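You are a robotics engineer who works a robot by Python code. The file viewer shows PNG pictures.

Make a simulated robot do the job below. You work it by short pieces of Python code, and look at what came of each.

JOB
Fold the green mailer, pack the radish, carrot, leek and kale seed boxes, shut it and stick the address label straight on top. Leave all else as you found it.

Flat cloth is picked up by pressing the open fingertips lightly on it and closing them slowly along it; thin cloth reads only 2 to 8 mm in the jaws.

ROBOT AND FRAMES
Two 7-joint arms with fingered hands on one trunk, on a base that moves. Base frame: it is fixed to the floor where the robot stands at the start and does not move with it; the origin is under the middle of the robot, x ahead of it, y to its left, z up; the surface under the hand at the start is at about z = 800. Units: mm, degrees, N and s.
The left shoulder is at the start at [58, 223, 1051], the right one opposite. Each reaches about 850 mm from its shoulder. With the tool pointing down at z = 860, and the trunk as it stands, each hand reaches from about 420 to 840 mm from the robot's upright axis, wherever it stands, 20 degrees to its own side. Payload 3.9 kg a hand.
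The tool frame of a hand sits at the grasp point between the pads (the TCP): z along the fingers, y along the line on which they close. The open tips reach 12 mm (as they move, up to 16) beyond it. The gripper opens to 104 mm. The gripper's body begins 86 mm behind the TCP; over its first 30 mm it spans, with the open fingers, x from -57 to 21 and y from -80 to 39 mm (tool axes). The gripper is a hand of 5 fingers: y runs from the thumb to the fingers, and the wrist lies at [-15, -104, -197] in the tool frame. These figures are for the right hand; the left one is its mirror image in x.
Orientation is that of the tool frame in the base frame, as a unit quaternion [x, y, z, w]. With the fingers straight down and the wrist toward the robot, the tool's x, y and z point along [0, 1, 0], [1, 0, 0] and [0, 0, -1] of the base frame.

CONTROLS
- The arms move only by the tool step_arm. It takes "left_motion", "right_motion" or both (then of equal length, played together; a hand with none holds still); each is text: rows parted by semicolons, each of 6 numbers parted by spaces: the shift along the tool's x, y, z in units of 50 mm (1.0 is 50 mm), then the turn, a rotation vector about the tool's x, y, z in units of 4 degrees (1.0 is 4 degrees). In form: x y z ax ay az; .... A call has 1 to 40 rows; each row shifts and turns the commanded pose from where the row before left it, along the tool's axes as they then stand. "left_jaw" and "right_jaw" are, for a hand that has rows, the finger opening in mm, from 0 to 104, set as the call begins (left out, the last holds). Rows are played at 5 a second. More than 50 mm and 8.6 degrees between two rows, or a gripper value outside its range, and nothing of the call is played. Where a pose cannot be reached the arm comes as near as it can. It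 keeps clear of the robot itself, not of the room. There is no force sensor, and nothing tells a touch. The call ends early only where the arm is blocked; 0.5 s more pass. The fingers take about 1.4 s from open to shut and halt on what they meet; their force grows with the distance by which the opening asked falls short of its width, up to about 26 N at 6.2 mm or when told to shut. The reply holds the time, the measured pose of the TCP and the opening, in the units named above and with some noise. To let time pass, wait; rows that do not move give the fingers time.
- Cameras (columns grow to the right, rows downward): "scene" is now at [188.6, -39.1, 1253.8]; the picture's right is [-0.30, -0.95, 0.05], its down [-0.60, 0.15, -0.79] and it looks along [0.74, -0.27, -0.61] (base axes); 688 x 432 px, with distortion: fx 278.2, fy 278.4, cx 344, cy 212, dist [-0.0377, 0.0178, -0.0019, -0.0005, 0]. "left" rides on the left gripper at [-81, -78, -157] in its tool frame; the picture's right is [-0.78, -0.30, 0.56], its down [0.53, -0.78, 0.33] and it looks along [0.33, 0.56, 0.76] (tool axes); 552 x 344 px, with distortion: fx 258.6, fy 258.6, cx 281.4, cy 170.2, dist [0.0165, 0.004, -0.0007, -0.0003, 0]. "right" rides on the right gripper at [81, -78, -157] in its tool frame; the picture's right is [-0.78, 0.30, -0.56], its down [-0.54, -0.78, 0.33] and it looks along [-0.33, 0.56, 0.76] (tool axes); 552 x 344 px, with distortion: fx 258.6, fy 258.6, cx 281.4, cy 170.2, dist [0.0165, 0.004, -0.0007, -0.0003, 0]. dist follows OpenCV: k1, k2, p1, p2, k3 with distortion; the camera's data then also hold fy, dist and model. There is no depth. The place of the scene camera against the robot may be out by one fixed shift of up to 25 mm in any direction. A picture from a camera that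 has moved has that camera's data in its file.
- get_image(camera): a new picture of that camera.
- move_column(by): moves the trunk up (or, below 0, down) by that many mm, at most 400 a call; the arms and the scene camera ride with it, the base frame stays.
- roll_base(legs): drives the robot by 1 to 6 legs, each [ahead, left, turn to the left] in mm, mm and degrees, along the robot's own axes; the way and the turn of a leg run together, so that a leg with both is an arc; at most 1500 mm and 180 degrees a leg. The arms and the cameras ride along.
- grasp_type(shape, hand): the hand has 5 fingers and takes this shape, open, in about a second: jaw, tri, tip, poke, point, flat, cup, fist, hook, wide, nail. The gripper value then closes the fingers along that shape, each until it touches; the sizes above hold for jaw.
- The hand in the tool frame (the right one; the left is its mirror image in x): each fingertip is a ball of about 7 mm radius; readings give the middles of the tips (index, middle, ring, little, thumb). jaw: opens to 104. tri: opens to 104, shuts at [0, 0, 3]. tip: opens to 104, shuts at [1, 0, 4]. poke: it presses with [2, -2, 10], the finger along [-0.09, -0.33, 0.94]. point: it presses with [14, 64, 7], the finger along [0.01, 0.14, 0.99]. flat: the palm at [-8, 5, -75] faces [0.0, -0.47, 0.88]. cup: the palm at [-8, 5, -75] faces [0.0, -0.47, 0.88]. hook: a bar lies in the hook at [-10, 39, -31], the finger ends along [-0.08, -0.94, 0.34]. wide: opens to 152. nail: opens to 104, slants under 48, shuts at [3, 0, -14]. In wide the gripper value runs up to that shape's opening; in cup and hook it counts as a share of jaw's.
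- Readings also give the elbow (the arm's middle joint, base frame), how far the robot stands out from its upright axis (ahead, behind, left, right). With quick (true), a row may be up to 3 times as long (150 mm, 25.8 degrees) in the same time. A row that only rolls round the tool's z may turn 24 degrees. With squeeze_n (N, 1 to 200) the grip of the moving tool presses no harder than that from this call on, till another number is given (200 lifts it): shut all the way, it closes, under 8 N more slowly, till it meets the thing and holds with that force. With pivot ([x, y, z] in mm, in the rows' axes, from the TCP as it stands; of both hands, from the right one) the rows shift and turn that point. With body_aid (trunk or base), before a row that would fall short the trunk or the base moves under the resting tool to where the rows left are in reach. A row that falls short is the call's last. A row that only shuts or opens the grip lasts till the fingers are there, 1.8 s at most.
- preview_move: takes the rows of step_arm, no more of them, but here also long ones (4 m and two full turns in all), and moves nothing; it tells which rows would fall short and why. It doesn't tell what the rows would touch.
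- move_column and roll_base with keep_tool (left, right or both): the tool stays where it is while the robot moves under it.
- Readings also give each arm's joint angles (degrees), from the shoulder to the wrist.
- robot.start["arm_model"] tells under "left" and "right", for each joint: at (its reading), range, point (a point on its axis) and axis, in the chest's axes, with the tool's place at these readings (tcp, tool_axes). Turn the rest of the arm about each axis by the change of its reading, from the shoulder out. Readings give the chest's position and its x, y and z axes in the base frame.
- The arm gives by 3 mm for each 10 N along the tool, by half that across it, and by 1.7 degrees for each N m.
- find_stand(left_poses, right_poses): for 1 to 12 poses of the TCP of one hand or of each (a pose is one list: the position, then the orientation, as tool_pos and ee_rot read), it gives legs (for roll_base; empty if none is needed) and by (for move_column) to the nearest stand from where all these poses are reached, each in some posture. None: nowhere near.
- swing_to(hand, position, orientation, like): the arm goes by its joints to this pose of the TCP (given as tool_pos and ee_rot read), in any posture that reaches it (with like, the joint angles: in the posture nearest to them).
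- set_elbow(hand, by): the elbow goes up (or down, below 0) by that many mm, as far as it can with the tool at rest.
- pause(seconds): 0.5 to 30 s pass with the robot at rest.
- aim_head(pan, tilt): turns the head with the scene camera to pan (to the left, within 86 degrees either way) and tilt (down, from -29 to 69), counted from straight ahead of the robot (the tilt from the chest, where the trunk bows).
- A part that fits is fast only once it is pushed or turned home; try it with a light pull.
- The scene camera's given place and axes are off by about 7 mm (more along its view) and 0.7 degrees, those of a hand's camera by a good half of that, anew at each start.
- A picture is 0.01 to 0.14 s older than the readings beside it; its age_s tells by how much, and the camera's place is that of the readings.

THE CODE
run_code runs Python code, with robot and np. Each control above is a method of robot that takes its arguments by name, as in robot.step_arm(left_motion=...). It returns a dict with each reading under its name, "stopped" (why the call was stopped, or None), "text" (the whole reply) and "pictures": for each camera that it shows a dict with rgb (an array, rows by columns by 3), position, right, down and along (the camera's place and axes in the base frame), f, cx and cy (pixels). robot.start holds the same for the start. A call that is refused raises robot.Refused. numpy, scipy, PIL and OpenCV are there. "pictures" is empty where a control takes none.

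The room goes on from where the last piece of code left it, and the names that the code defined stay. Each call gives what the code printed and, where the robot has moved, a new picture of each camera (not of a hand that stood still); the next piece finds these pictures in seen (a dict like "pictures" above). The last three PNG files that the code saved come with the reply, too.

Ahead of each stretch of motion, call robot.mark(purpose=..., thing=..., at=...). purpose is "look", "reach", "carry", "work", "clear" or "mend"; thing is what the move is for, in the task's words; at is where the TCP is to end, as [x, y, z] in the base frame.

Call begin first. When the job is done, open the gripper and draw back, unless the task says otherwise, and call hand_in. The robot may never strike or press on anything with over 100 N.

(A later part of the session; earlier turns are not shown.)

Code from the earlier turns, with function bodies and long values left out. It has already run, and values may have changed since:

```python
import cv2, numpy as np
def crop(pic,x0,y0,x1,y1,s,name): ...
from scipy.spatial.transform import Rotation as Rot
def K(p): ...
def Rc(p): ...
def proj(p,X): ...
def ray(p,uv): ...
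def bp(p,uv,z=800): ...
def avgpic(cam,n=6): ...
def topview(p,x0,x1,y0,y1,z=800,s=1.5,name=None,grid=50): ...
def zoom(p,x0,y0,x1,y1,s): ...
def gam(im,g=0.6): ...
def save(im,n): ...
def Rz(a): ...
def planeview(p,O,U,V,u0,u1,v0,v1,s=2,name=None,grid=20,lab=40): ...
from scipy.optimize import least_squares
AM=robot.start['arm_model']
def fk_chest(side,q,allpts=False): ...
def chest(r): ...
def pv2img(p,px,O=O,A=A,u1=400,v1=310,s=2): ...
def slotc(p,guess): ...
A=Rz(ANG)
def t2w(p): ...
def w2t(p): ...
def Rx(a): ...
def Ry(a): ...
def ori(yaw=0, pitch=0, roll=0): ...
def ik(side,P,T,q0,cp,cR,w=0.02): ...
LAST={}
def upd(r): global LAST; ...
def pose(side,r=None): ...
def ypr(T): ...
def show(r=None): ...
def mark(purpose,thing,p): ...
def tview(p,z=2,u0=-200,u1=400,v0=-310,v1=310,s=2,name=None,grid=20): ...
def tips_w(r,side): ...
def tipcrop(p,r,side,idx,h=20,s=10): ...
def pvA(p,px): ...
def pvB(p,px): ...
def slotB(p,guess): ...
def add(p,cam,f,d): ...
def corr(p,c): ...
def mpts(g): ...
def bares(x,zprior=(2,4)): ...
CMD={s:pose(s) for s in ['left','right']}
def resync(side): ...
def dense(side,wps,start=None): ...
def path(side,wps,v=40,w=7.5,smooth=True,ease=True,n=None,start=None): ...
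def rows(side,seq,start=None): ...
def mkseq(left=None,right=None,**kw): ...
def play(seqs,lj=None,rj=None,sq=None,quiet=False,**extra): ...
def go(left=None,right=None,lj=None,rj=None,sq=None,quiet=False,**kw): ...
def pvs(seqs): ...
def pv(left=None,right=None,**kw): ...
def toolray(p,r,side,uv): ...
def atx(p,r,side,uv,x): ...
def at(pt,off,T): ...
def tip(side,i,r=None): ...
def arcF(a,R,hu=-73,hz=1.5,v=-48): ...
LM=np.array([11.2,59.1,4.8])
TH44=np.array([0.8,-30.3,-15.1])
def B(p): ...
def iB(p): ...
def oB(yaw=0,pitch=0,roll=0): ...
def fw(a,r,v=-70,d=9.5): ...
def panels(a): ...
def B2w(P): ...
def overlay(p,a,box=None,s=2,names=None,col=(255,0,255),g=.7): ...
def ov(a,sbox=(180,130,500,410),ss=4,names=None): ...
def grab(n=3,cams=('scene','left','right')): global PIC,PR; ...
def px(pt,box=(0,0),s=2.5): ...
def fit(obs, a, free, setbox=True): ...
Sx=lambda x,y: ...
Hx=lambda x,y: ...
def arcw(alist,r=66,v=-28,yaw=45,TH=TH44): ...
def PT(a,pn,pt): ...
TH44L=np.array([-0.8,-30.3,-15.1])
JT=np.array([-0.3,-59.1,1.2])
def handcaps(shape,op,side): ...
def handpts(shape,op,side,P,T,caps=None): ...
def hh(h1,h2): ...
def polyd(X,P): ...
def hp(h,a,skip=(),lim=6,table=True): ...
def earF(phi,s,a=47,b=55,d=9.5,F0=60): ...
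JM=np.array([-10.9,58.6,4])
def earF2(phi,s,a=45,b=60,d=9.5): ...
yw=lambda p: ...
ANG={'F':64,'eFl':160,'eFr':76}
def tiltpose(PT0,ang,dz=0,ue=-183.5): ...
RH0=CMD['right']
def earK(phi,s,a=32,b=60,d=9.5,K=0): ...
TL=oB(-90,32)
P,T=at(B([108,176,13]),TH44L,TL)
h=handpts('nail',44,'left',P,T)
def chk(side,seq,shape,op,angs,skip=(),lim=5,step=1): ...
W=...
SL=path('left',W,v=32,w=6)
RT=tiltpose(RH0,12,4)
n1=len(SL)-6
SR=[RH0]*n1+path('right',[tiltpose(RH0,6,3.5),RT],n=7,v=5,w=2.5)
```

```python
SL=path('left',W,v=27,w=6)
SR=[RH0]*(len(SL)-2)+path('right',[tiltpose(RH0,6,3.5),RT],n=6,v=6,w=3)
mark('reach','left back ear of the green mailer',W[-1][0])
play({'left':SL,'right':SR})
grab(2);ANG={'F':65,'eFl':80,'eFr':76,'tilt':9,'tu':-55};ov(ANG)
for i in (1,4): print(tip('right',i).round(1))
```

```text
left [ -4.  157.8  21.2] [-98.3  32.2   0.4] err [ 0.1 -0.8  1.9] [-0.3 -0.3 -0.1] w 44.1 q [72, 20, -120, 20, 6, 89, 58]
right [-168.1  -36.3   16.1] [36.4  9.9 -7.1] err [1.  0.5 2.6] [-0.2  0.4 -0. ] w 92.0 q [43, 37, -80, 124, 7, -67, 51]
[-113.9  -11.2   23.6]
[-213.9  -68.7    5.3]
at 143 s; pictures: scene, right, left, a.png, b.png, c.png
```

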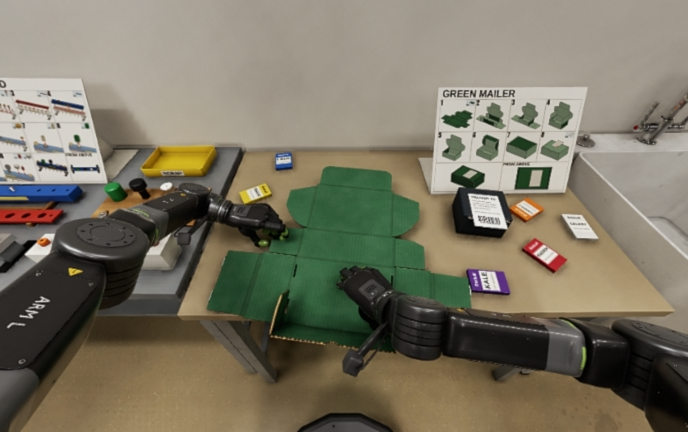

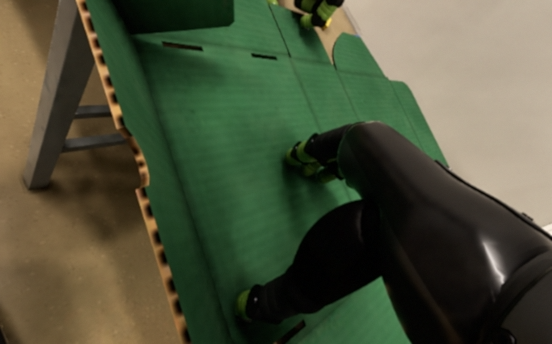

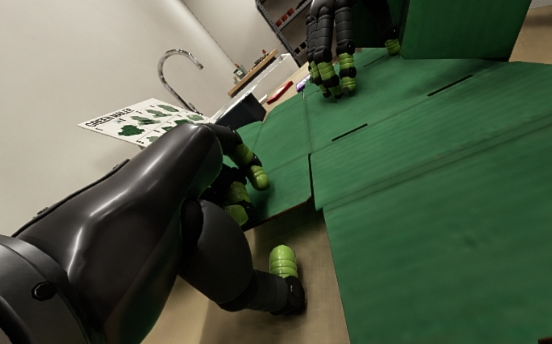

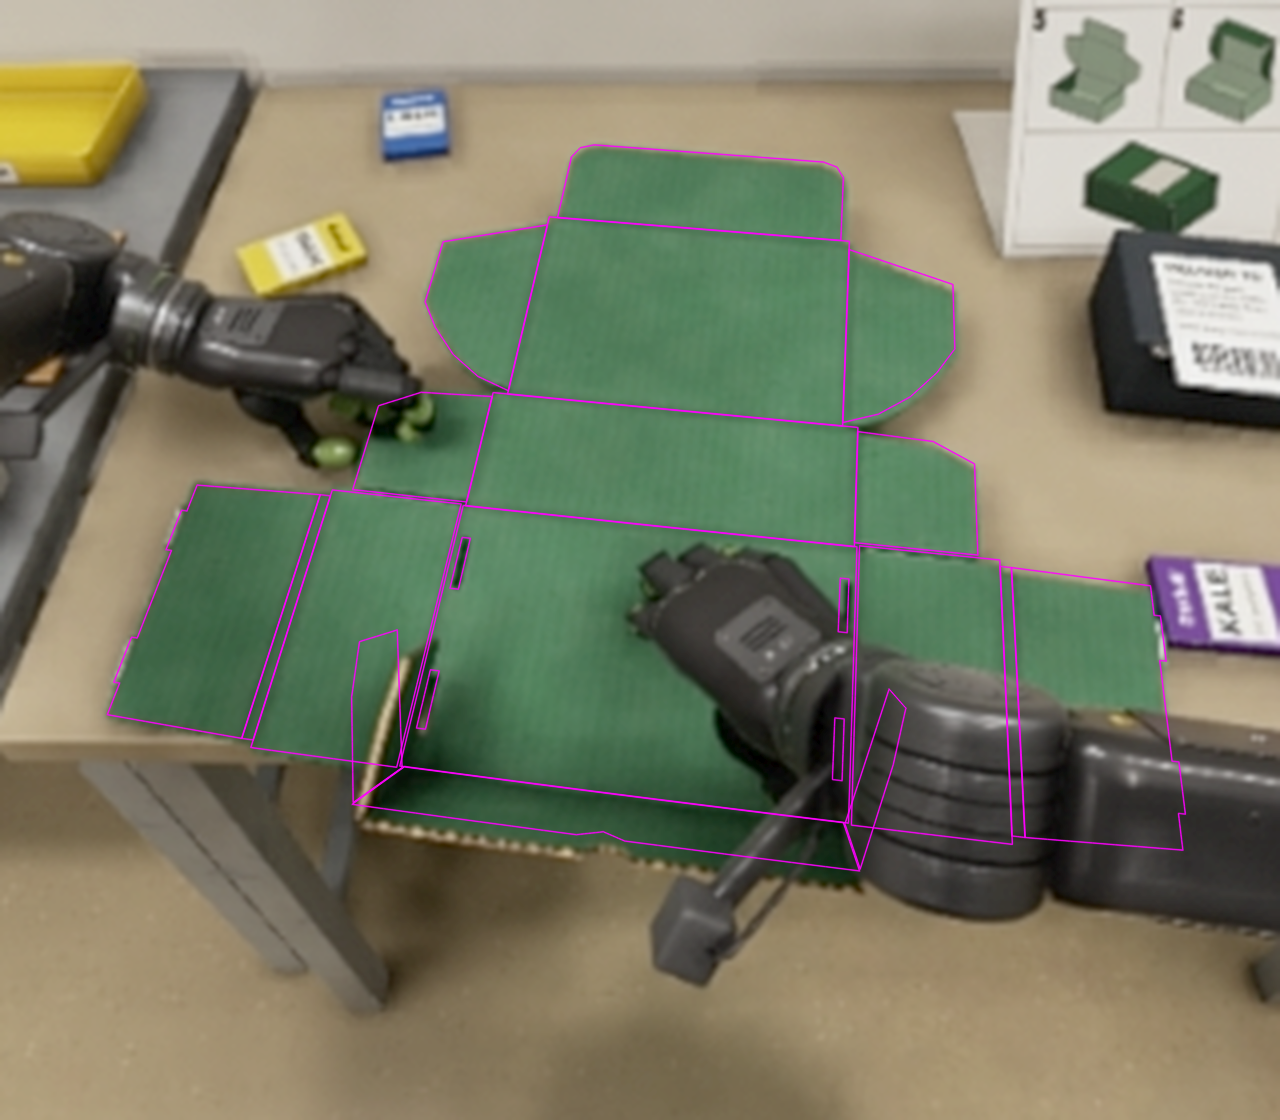

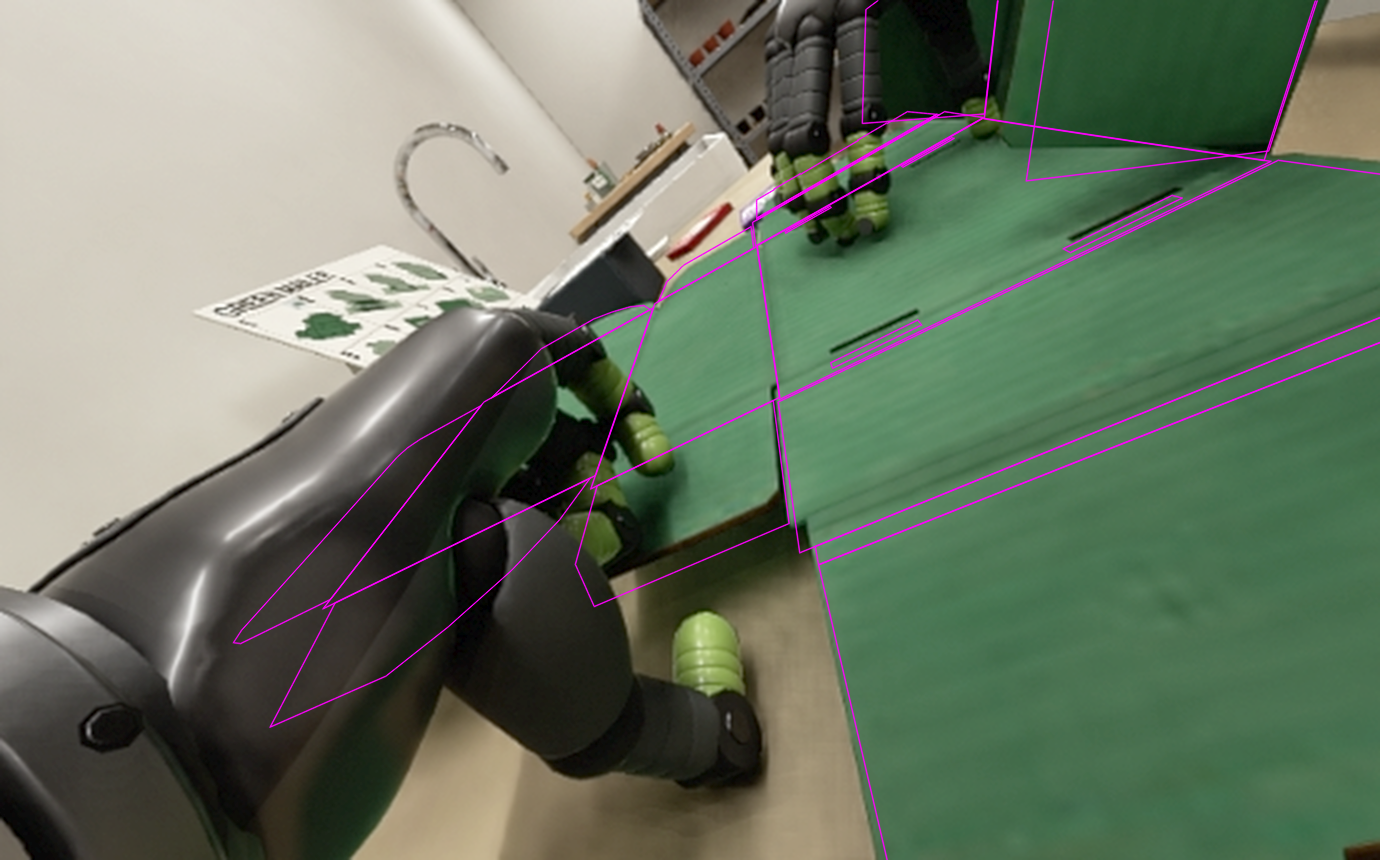

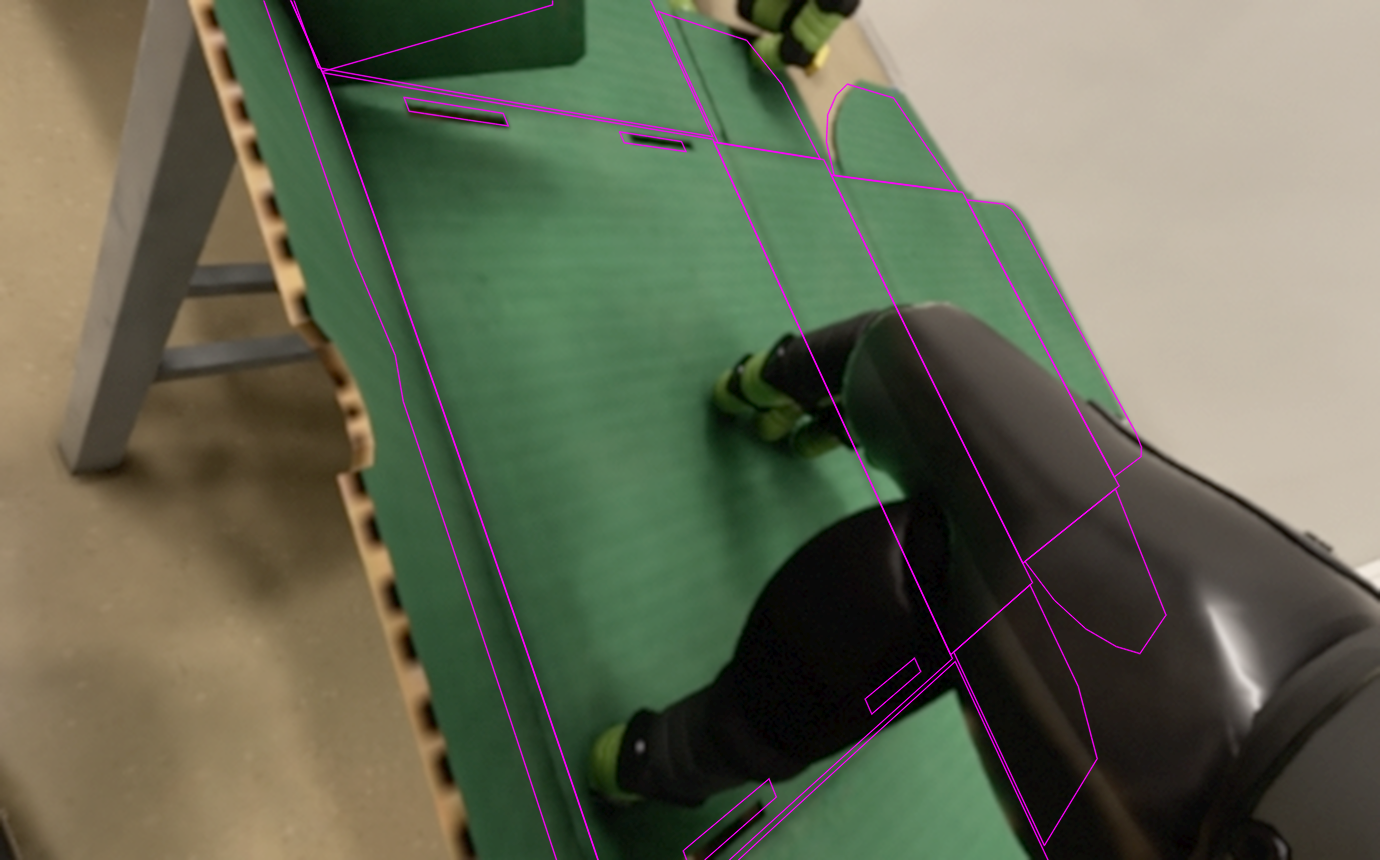

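```python
S1=path('left',[at(B([108,175,16]),TH44L,TL)],v=14,n=3)
W=[at(earK(p,1,b=59),TH44L,TL) for p in (35,50,70,90)]
S2=path('left',W,v=18,start=S1[-1])
SL=S1+[S1[-1]]*2+S2
SR=[RT]*2+path('right',[tiltpose(RH0,6,3),RH0],n=4,v=8,w=4)
print(robot.start['arm_model']['left'][5] if isinstance(robot.start['arm_model']['left'],list) else robot.start['arm_model']['left'].keys())
pvs({'left':SL,'right':SR})
mark('work','left back ear of the green mailer',W[-1][0])
play({'left':SL,'right':SR})
grab(2);ANG={'F':57,'eFl':92,'eFr':76,'eKl':90};ov(ANG)
```

```text
dict_keys(['at', 'range', 'point', 'axis', 'slides', 'tcp', 'tool_axes'])
12 rows: every row is in reach
left fingertips at the last pose, as now bent (base frame): [[626.0, -18.0, 893.0], [654.0, 19.0, 903.0], [672.0, 18.0, 908.0], [684.0, 17.0, 914.0], [648.0, 28.0, 862.0]]
right fingertips at the last pose, as now bent (base frame): [[509.0, -41.0, 804.0], [514.0, -58.0, 803.0], [519.0, -73.0, 807.0], [522.0, -89.0, 826.0], [401.0, -83.0, 805.0]]
left [-15.7  78.   66.1] [-98.3  32.1   0.3] err [-0.7  0.7  2.3] [-0.2 -0.3 -0.1] w 43.8 q [83, 25, -122, 50, 7, 68, 62]
right [-165.1  -38.2   13.9] [36.   1.6 -0. ] err [ 2.4 -1.3  7.6] [ 0.6 -0.8  0.2] w 93.5 q [48, 36, -78, 120, 25, -65, 48]
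at 152 s; pictures: scene, right, left, a.png, b.png, c.png
```

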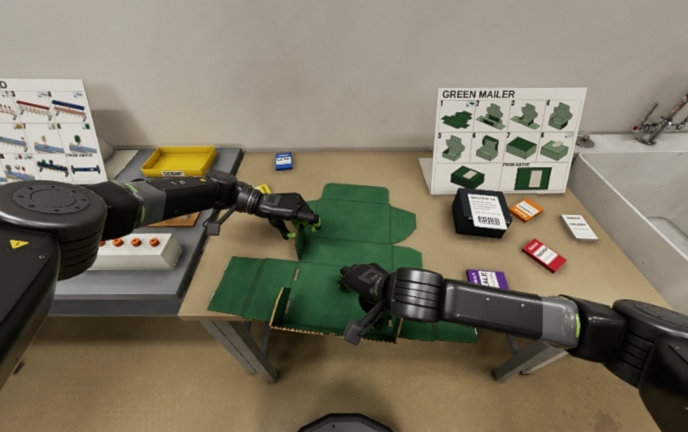

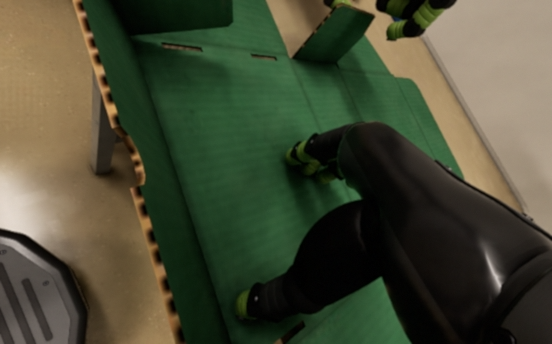

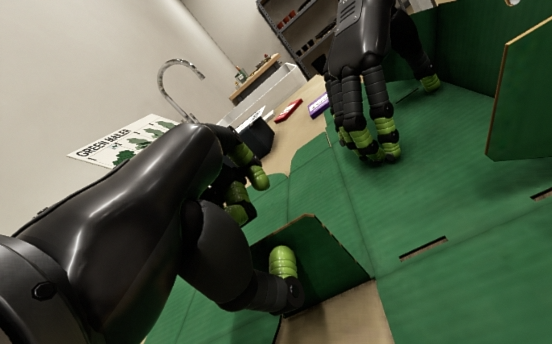

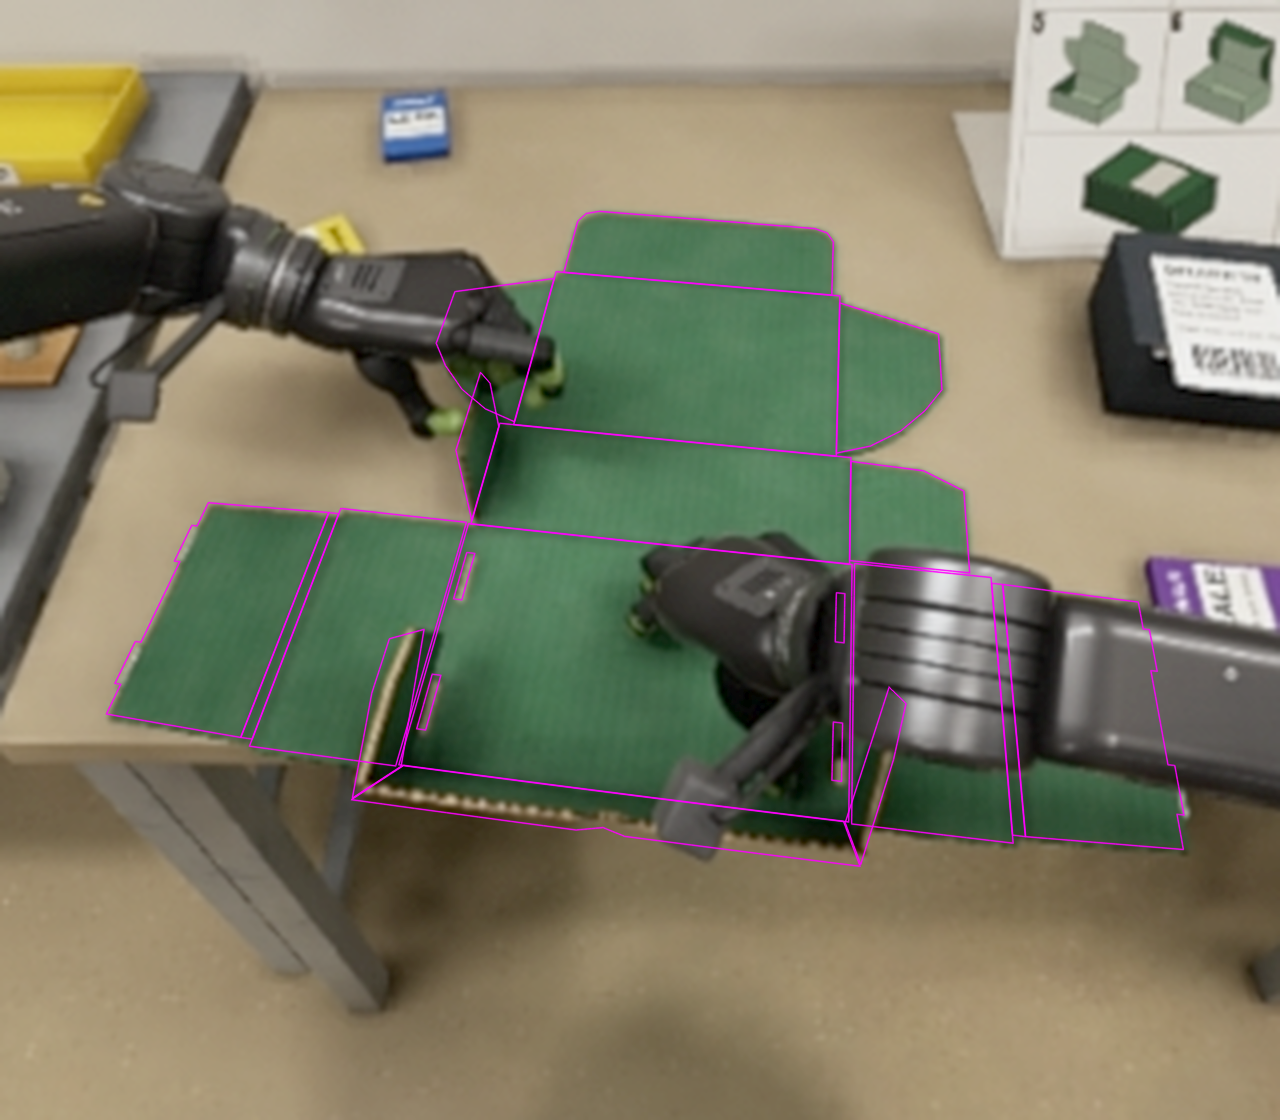

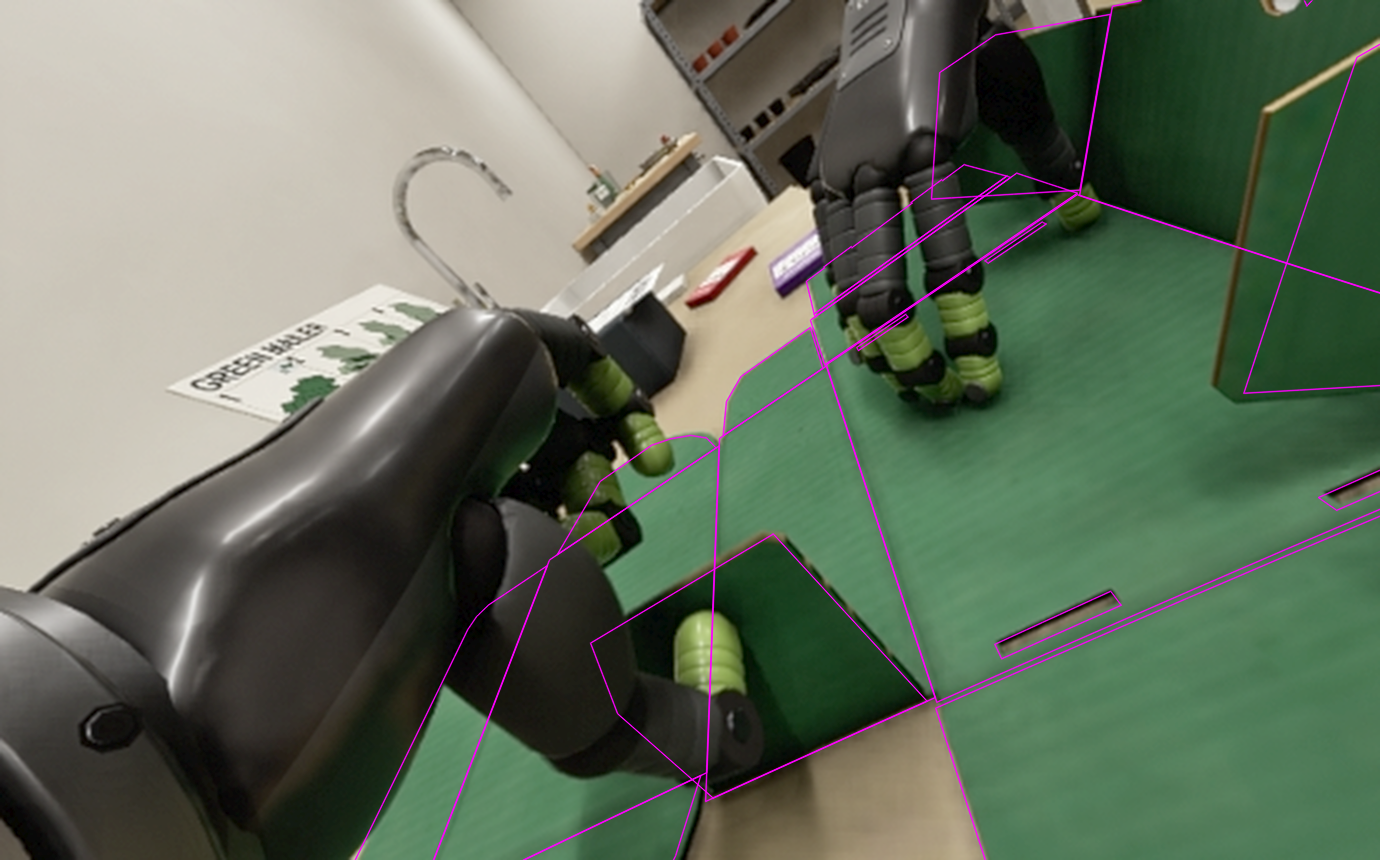

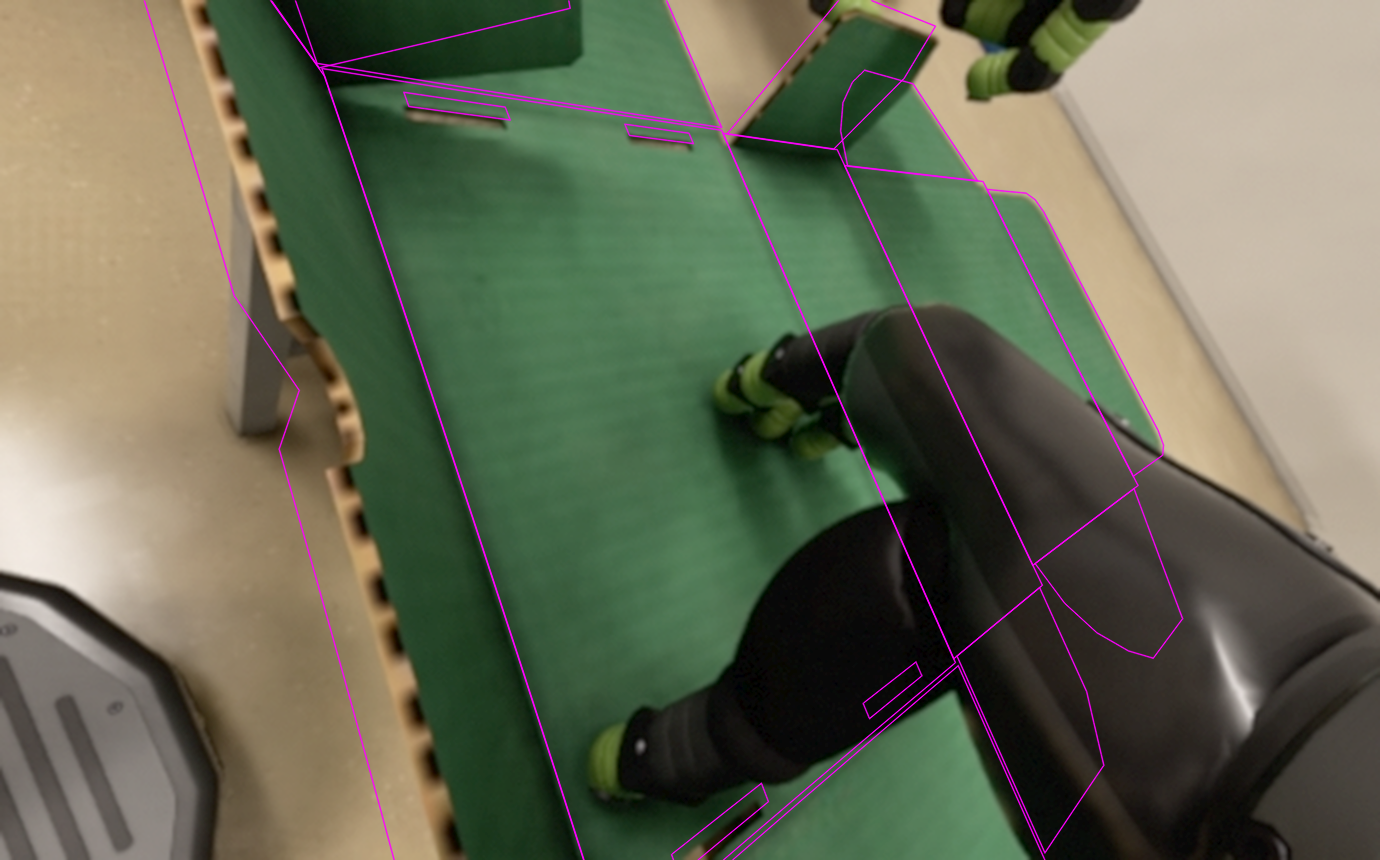

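```python
print(robot.start['arm_model']['left']['range'],robot.start['arm_model']['right']['range'])
print(JT,JM,LM,TH44,TH44L)
ANG={'F':64,'eFl':97,'eFr':78,'eKl':90}
for yaw in (0,-10,-20,-30):
    T=oB(yaw,0);P,T=at(B([-65,-35,11]),[0,-60,2],T);h=handpts('jaw',104,'left',P,T)
    print(yaw,P.round(0),'mid',iB(P+T@np.array(LM)).round(0),hp(h,ANG))
    for p in (20,90,165):
        Pr,Tr=at(earK(p,-1),TH44,oB(90,32));print('   ',p,hh(h,handpts('nail',44,'right',Pr,Tr)))
for y in (90,80,70):
    Pr,Tr=at(B([108,-208,16]),TH44,oB(y,32));hr=handpts('nail',44,'right',Pr,Tr)
    print(y,Pr.round(0),hp(hr,dict(ANG,tilt=10,tu=-20)),{n:x.round(0).tolist() for n,x in zip(hr[0],hr[1]) if n in('wrist','cam','lit','palm','flange')})
```

```text
[[-66.0, 170.0], [-23.0, 147.0], [-147.0, 147.0], [2.0, 144.0], [-164.0, 164.0], [-115.0, 115.0], [-172.0, 172.0]] [[-66.0, 170.0], [-23.0, 147.0], [-147.0, 147.0], [2.0, 144.0], [-164.0, 164.0], [-115.0, 115.0], [-172.0, 172.0]]
[ -0.3 -59.1   1.2] [-10.9  58.6   4. ] [11.2 59.1  4.8] [  0.8 -30.3 -15.1] [ -0.8 -30.3 -15.1]
0 [-146.  -33.   13.] mid [ 54. -24.   8.] {('idxT', 'base'): 0, ('thT', 'base'): 0, ('midT', 'base'): 0, ('ringT', 'base'): 4, ('thT', 'F'): 6, ('idxT', 'table'): 2, ('midT', 'table'): 2, ('ringT', 'table'): 6}
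    20 (87, 'idx', 'idx')
    90 (69, 'idx', 'idxT')
    165 (45, 'idxT', 'thT')
-10 [-148.  -43.   13.] mid [ 54. -45.   8.] {('idxT', 'base'): 0, ('thT', 'base'): 0, ('midT', 'base'): 0, ('ringT', 'base'): 4, ('thT', 'F'): 6, ('idxT', 'table'): 2, ('midT', 'table'): 2, ('ringT', 'table'): 6}
    20 (75, 'idx', 'idx')
    90 (66, 'idx', 'idxT')
    165 (40, 'lit', 'idxT')
-20 [-152.  -53.   13.] mid [ 51. -65.   8.] {('idxT', 'base'): 0, ('thT', 'base'): 0, ('midT', 'base'): 0, ('ringT', 'base'): 4, ('thT', 'F'): 6, ('idxT', 'table'): 2, ('midT', 'table'): 2, ('ringT', 'table'): 6}
    20 (68, 'idx', 'idxT')
    90 (61, 'lit', 'idxT')
    165 (38, 'litT', 'thT')
-30 [-158.  -61.   13.] mid [ 44. -85.   8.] {('idxT', 'base'): 0, ('thT', 'base'): 0, ('midT', 'base'): 0, ('ringT', 'base'): 4, ('thT', 'F'): 6, ('idxT', 'table'): 2, ('midT', 'table'): 2, ('ringT', 'table'): 6}
    20 (67, 'mid', 'idxT')
    90 (52, 'lit', 'idxT')
    165 (33, 'litT', 'thT')
90 [ -53. -187.   19.] {('th', 'table'): 4, ('thT', 'table'): 6} {'wrist': [-64.0, -379.0, 131.0], 'flange': [-55.0, -312.0, 104.0], 'palm': [-16.0, -219.0, 99.0], 'cam': [-158.0, -331.0, 114.0], 'lit': [-19.0, -227.0, 70.0]}
80 [ -47. -188.   19.] {('th', 'table'): 4, ('thT', 'table'): 6} {'wrist': [-92.0, -376.0, 131.0], 'flange': [-71.0, -311.0, 104.0], 'palm': [-16.0, -226.0, 99.0], 'cam': [-175.0, -312.0, 114.0], 'lit': [-21.0, -234.0, 70.0]}
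70 [ -41. -191.   19.] {('th', 'table'): 4, ('thT', 'table'): 6} {'wrist': [-119.0, -368.0, 131.0], 'flange': [-86.0, -307.0, 104.0], 'palm': [-18.0, -233.0, 99.0], 'cam': [-189.0, -290.0, 114.0], 'lit': [-24.0, -240.0, 70.0]}
at 152 s; pictures: none, as the robot has not moved
```

```python
S1=path('left',[at(earK(p,1,b=59),TH44L,TL) for p in (110,130,150,166)],v=22)
S2=path('left',[at(earK(p,1,b=59),TH44L,TL) for p in (150,125,100,85)]+[at(B([95,140,90]),TH44L,TL),at(B([60,135,150]),TH44L,oB(-82,32))],v=36,start=S1[-1])
TR=oB(90,32)
P0,T0=RH0
WR=[(P0+[3,0,60],T0),(P0+[18,-10,125],oB(50,4)),at(B([30,-185,135]),TH44,oB(72,20)),at(B([108,-208,62]),TH44,TR)]
S3=path('right',WR,v=38,w=7)
chk('right',S3,'jaw',104,{'F':64,'eFl':97,'eFr':80,'eKl':90},lim=8)
SR=[RH0]*(len(S1)+4)+S3;SL=S1+S2
print(len(SL),len(SR));pvs({'left':SL,'right':SR})
mark('work','left back ear of the green mailer',S1[-1][0])
play({'left':S1+S2[:4],'right':SR[:len(S1)+4]},quiet=True)
mark('reach','right back ear of the green mailer',S3[-1][0])
play({'left':S2[4:],'right':S3})
grab(2);ANG={'F':64,'eFl':97,'eFr':78,'eKl':90};ov(ANG)
```

```text
0 [-26. -42.  23.] {('thT', 'F'): 6}
13 22
22 rows: every row is in reach
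left fingertips at the last pose, as now bent (base frame): [[593.0, 9.0, 982.0], [615.0, 50.0, 992.0], [633.0, 51.0, 997.0], [645.0, 52.0, 1003.0], [608.0, 57.0, 952.0]]
right fingertips at the last pose, as now bent (base frame): [[535.0, -194.0, 894.0], [551.0, -201.0, 894.0], [564.0, -210.0, 897.0], [574.0, -228.0, 912.0], [497.0, -285.0, 834.0]]
left [-57.3  93.3 153.6] [-90.4  32.2   0.4] err [-0.1  0.6  0.3] [-0.2 -0.3 -0.2] w 44.4 q [99, 42, -126, 83, 8, 49, 68]
right [ -52.1 -187.3   65.1] [82.1 32.2  0.2] err [ 0.5 -0.6 -0.2] [0.2 0.2 0.2] w 101.4 q [46, 47, -55, 73, 134, -63, -89]
at 160 s; pictures: scene, right, left, a.png, b.png, c.png
```

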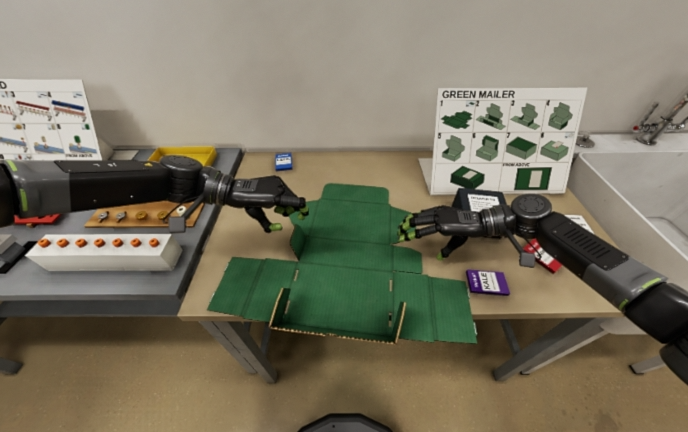

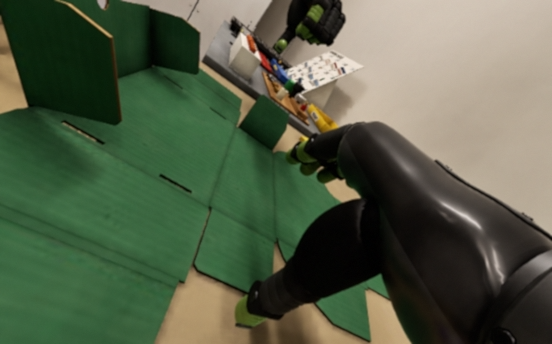

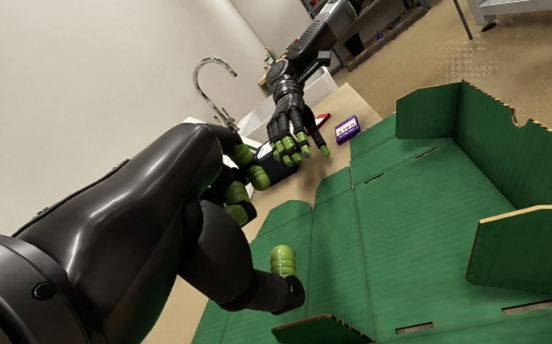

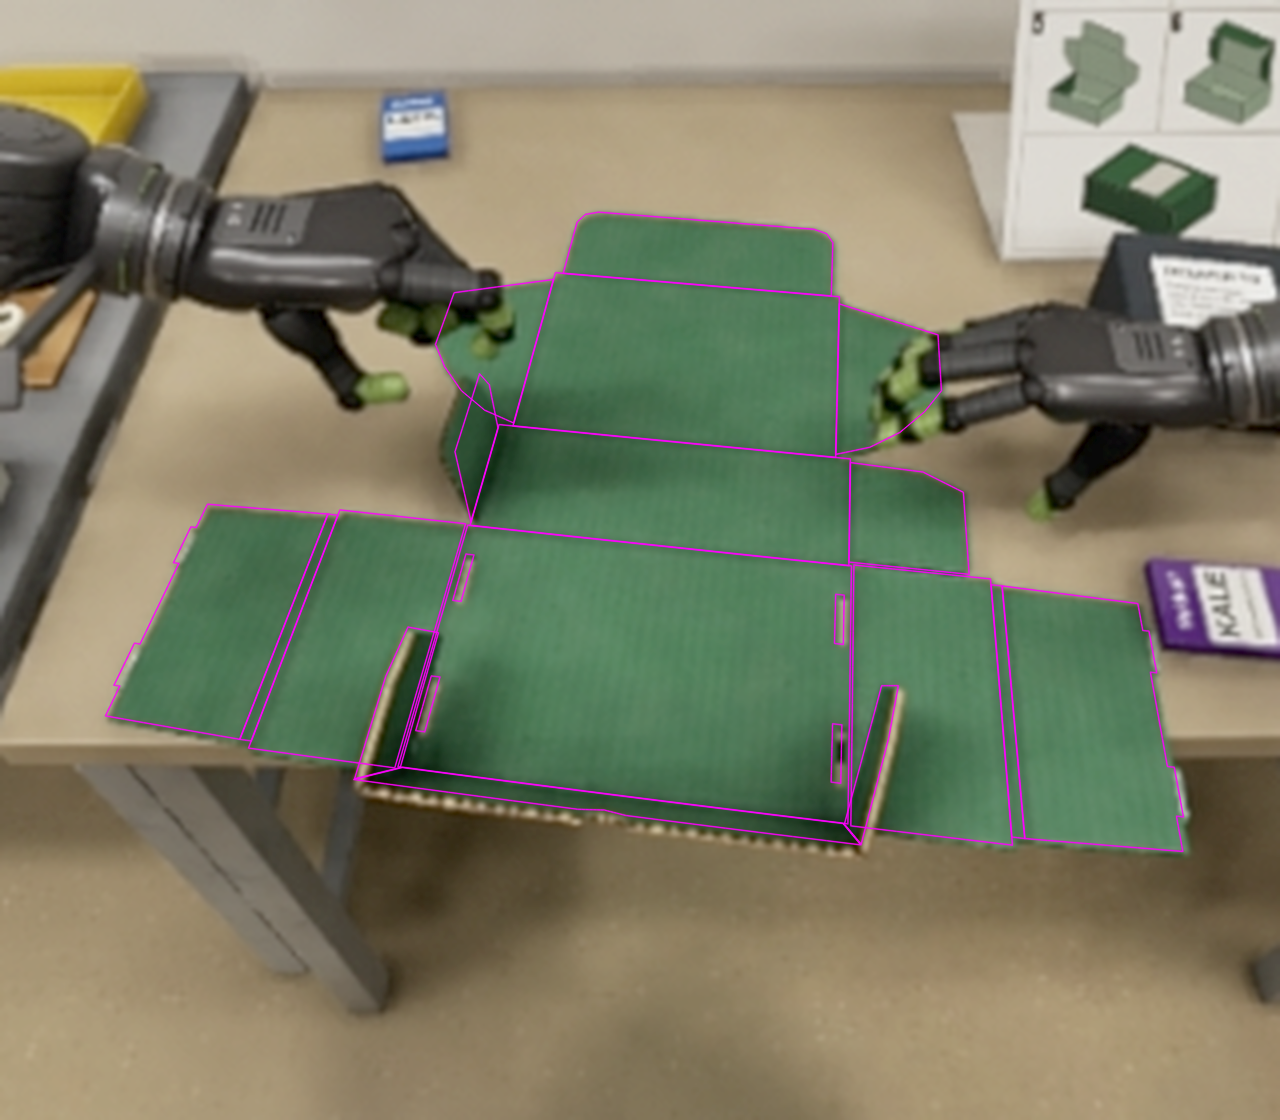

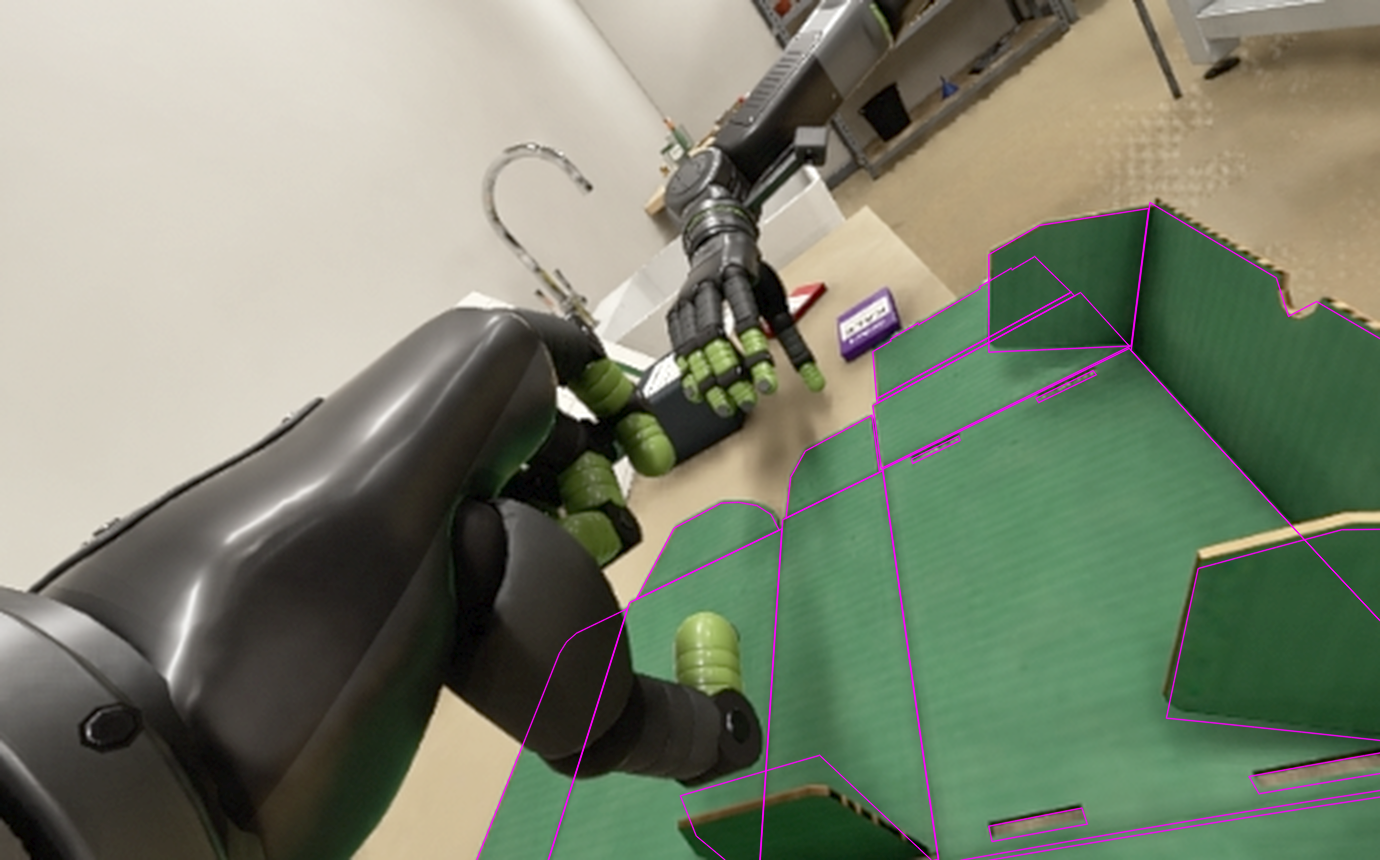

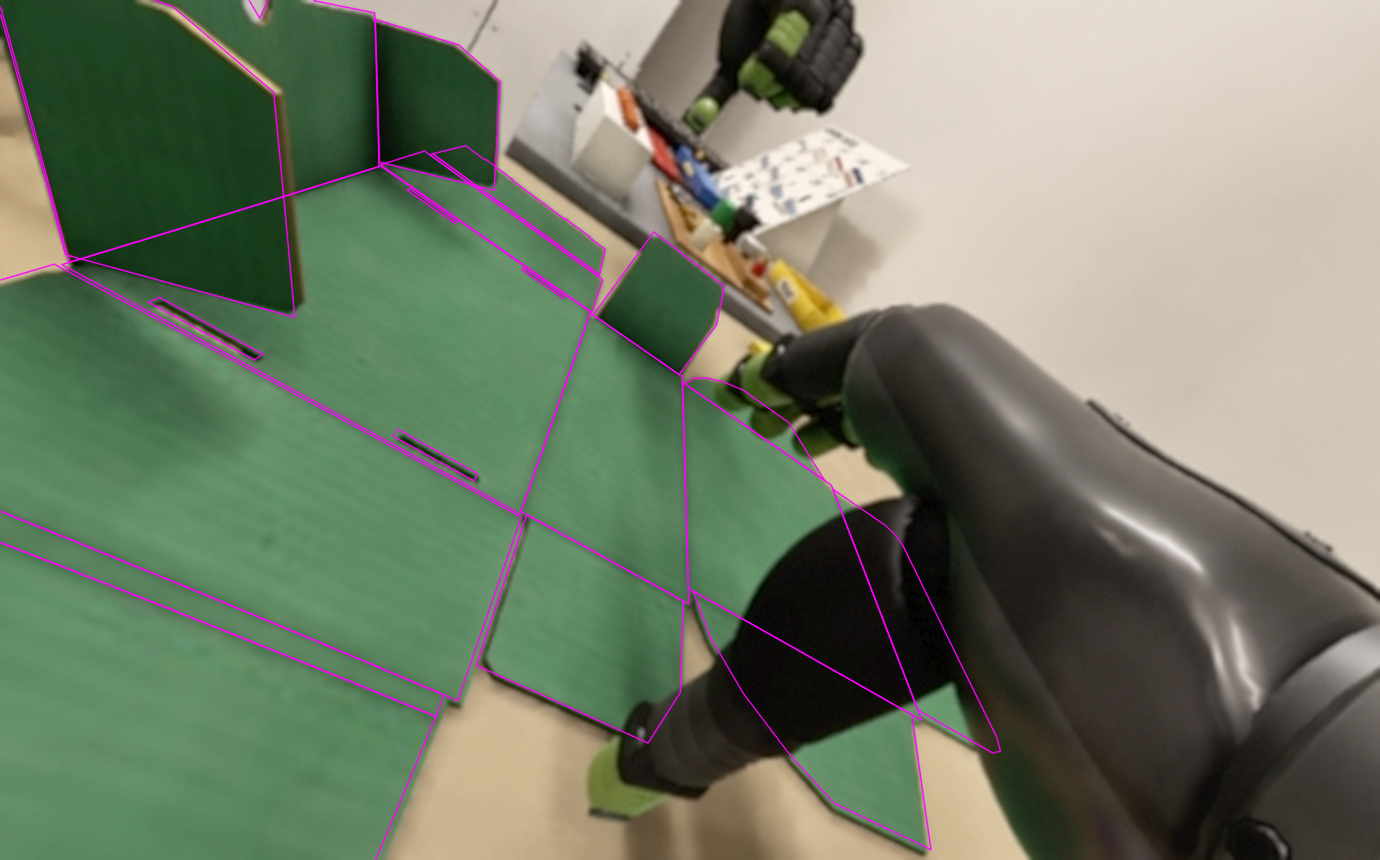

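```python
def chest(): return np.array(LAST['chest position'],float),np.array(LAST['chest axes'],float).reshape(3,3).T
def ikT(side,P,T,q0,w=0.02):
    cp,cR=chest();return ik(side,t2w(P),A@T,np.array(q0,float),cp,cR,w)
def fkT(side,q,pts=False):
    cp,cR=chest();o=fk_chest(side,q,True)
    r=(w2t(cp+cR@o[0]),A.T@cR@o[1])
    return r+(np.array([w2t(cp+cR@p) for p in o[2]]),) if pts else r
def jq(side): return np.array(LAST[side+'_joint angles'],float)
print(fkT('left',jq('left'))[0].round(1),pose('left')[0].round(1))
def swingseq(side,q1,n=12): q0=jq(side);return [fkT(side,q0+(q1-q0)*t) for t in np.linspace(0,1,n)]
def swing(side,P,T,like=None):
    kw={} if like is None else {'like':[float(x) for x in like]}
    upd(robot.swing_to(hand=side,position=[float(x) for x in t2w(P)],orientation=[float(x) for x in Rot.from_matrix(A@T).as_quat()],**kw));CMD[side]=(np.array(P,float),T);show()
ANG={'F':62,'eFl':97,'eFr':80,'eKl':81}
TLH=oB(0,0);LH0=at(B([-65.5,-30,9]),[0,-59,2],TLH);LH0[0][2]=7
PA=LH0[0]+[8,8,118]
q1,e=ikT('left',PA,TLH,[48,36,-70,110,25,-65,30]);print(q1.round(),e,fkT('left',q1,True)[2][3].round())
sq_=swingseq('left',q1)
for P,T in sq_: print(P.round(),ypr(T).round(),hp(handpts('jaw',104,'left',P,T),ANG,lim=20),hh(handpts('jaw',104,'left',P,T),handpts('jaw',104,'right',*CMD['right'])))
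```

```text
[-58.7  94.2 154.6] [-57.3  93.3 153.6]
[  31.   -1.  -45.  118.   -3. -110.   37.] 0.010826561877888202 [-348.  202.  114.]
[-59.  94. 155.] [-90.  32.   0.] {} (183, 'midT', 'idxT')
[-47.  33. 138.] [-89.  32.   6.] {} (121, 'idxT', 'idxT')
[-41. -24. 130.] [-87.  33.  11.] {} (73, 'idxT', 'idxT')
[-39. -72. 130.] [-83.  35.  15.] {} (42, 'idxT', 'mid')
[ -39. -110.  137.] [-78.  36.  17.] {} (28, 'idxT', 'ring')
[ -41. -134.  147.] [-70.  37.  17.] {} (21, 'idxT', 'palm')
[ -44. -143.  158.] [-60.  37.  15.] {} (29, 'thT', 'idxT')
[ -48. -138.  166.] [-48.  35.  11.] {} (39, 'idxT', 'palm')
[ -57. -120.  166.] [-36.  31.   7.] {} (47, 'idxT', 'lit')
[-73. -91. 159.] [-25.  23.   3.] {} (58, 'idxT', 'ring')
[-99. -57. 144.] [-16.  13.   1.] {} (68, 'idxT', 'idxT')
[-139.  -20.  125.] [-8.  0. -0.] {} (94, 'idxT', 'idxT')
at 160 s; pictures: none, as the robot has not moved
```

```python
def ik3(side,P,T,q0,j3):
    cp,cR=chest();rg=np.array(AM[side]['range']);Pc=cR.T@(t2w(P)-cp);Tc=cR.T@A@T
    def f(q):
        p,t=fk_chest(side,q);return np.r_[p-Pc,Rot.from_matrix(t@Tc.T).as_rotvec()*200,.3*(q[2]-j3)]
    r=least_squares(f,np.clip(np.array(q0,float),rg[:,0]+1,rg[:,1]-1),bounds=(rg[:,0],rg[:,1]));return r.x,np.linalg.norm(r.fun[:6])
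for j3 in (-60,-80,-95,-110):
    q1,e=ik3('left',PA,TLH,[48,36,j3,110,0,-65,30],j3);sq_=swingseq('left',q1)
    print(j3,q1.round(),round(e,1),fkT('left',q1,True)[2][3].round(),min(hh(handpts('jaw',104,'left',P,T),handpts('jaw',104,'right',*CMD['right']))[0] for P,T in sq_),np.array([P for P,T in sq_])[[3,6,9]].round().tolist())
W=[(np.array([-85,70,158.]),oB(-50,34)),(np.array([-110,30,150.]),oB(-18,28)),(PA,TLH)]
pv(W)
```

```text
-60 [  47.   12.  -60.  118.   16. -108.   60.] 0.0 [-283.  269.  171.] 34 [[-24.0, -35.0, 133.0], [-30.0, -90.0, 133.0], [-79.0, -68.0, 130.0]]
-80 [ 67.  19. -80. 118.  33. -98.  81.] 0.0 [-230.  307.  266.] 52 [[-18.0, -9.0, 142.0], [-26.0, -55.0, 130.0], [-82.0, -50.0, 121.0]]
-95 [ 83.  20. -95. 118.  42. -89.  93.] 0.0 [-209.  311.  341.] 59 [[-20.0, 0.0, 151.0], [-29.0, -45.0, 138.0], [-85.0, -45.0, 123.0]]
-110 [  98.   16. -110.  118.   49.  -77.  104.] 0.0 [-202.  294.  421.] 59 [[-27.0, 2.0, 161.0], [-38.0, -46.0, 148.0], [-91.0, -46.0, 128.0]]
15 rows: every row is in reach
left fingertips at the last pose, as now bent (base frame): [[512.0, -70.0, 940.0], [486.0, -47.0, 973.0], [491.0, -31.0, 981.0], [495.0, -20.0, 988.0], [459.0, -44.0, 941.0]]
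at 160 s; pictures: scene
```

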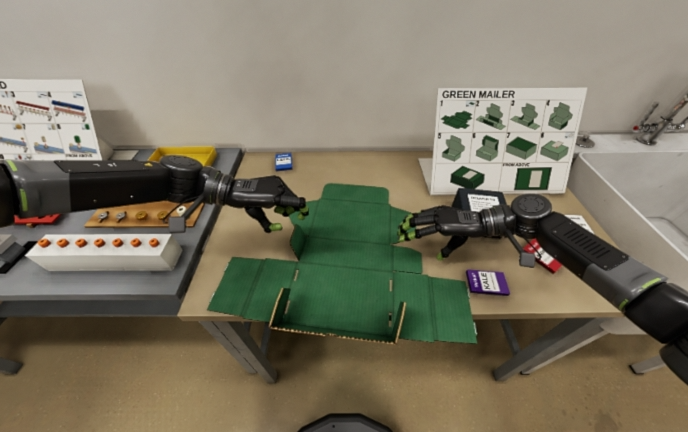

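```python
TLH=oB(-11,0);LH0=at(B([-65.5,-27,9]),[0,-59,2],TLH);LH0[0][2]=7
W=[(np.array([-85,70,155.]),oB(-52,34)),(np.array([-112,20,135.]),oB(-24,26)),(LH0[0]+[12,4,75],oB(-12,9)),(LH0[0]+[3,0,22],oB(-11,1.5))]
SL=path('left',W,v=40,w=7.5);chk('left',SL,'jaw',104,ANG,lim=10)
mark('reach','base of the green mailer',LH0[0])
upd(robot.grasp_type(shape='jaw',hand='left'))
mark('reach','right back ear of the green mailer',at(B([116,-208,15]),TH44,TR)[0])
upd(robot.grasp_type(shape='nail',hand='right'))
SR=path('right',[at(B([116,-208,15.5]),TH44,TR)],v=10)
SR=[CMD['right']]*(len(SL)-len(SR))+SR
mark('reach','base of the green mailer',LH0[0])
play({'left':SL,'right':SR},lj=104,rj=44)
grab(2);ov(ANG);show()
for i in (0,1,4): print(iB(tip('left',i)).round(1))
print(iB(tip('right',4)).round(1))
```

```text
left [-147.1  -37.6   29.8] [-19.3   1.8   0. ] err [-1.1 -1.9  0.8] [-0.1 -0.3 -0.3] w 97.4 q [61, 21, -90, 113, 22, -80, 76]
right [ -43.2 -189.6   19.2] [82.1 32.4  0.5] err [ 1.4 -1.8  0.4] [0.5 0.4 0.4] w 43.9 q [46, 43, -56, 64, 135, -65, -96]
left [-147.1  -37.6   29.8] [-19.3   1.8   0. ] jaw 97.4 q [61, 21, -90, 113, 22, -80, 76] elb [-253.  320.  229.]
right [ -43.2 -189.6   19.2] [82.1 32.4  0.5] nail 43.9 q [46, 43, -56, 64, 135, -65, -96] elb [-339. -436.  218.]
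[ 50.4 -57.4  28.5]
[ 54.3 -41.2  27.9]
[-63.  -28.1  27.6]
[ 117.  -209.    16.2]
at 169 s; pictures: scene, right, left, a.png, b.png, c.png
```

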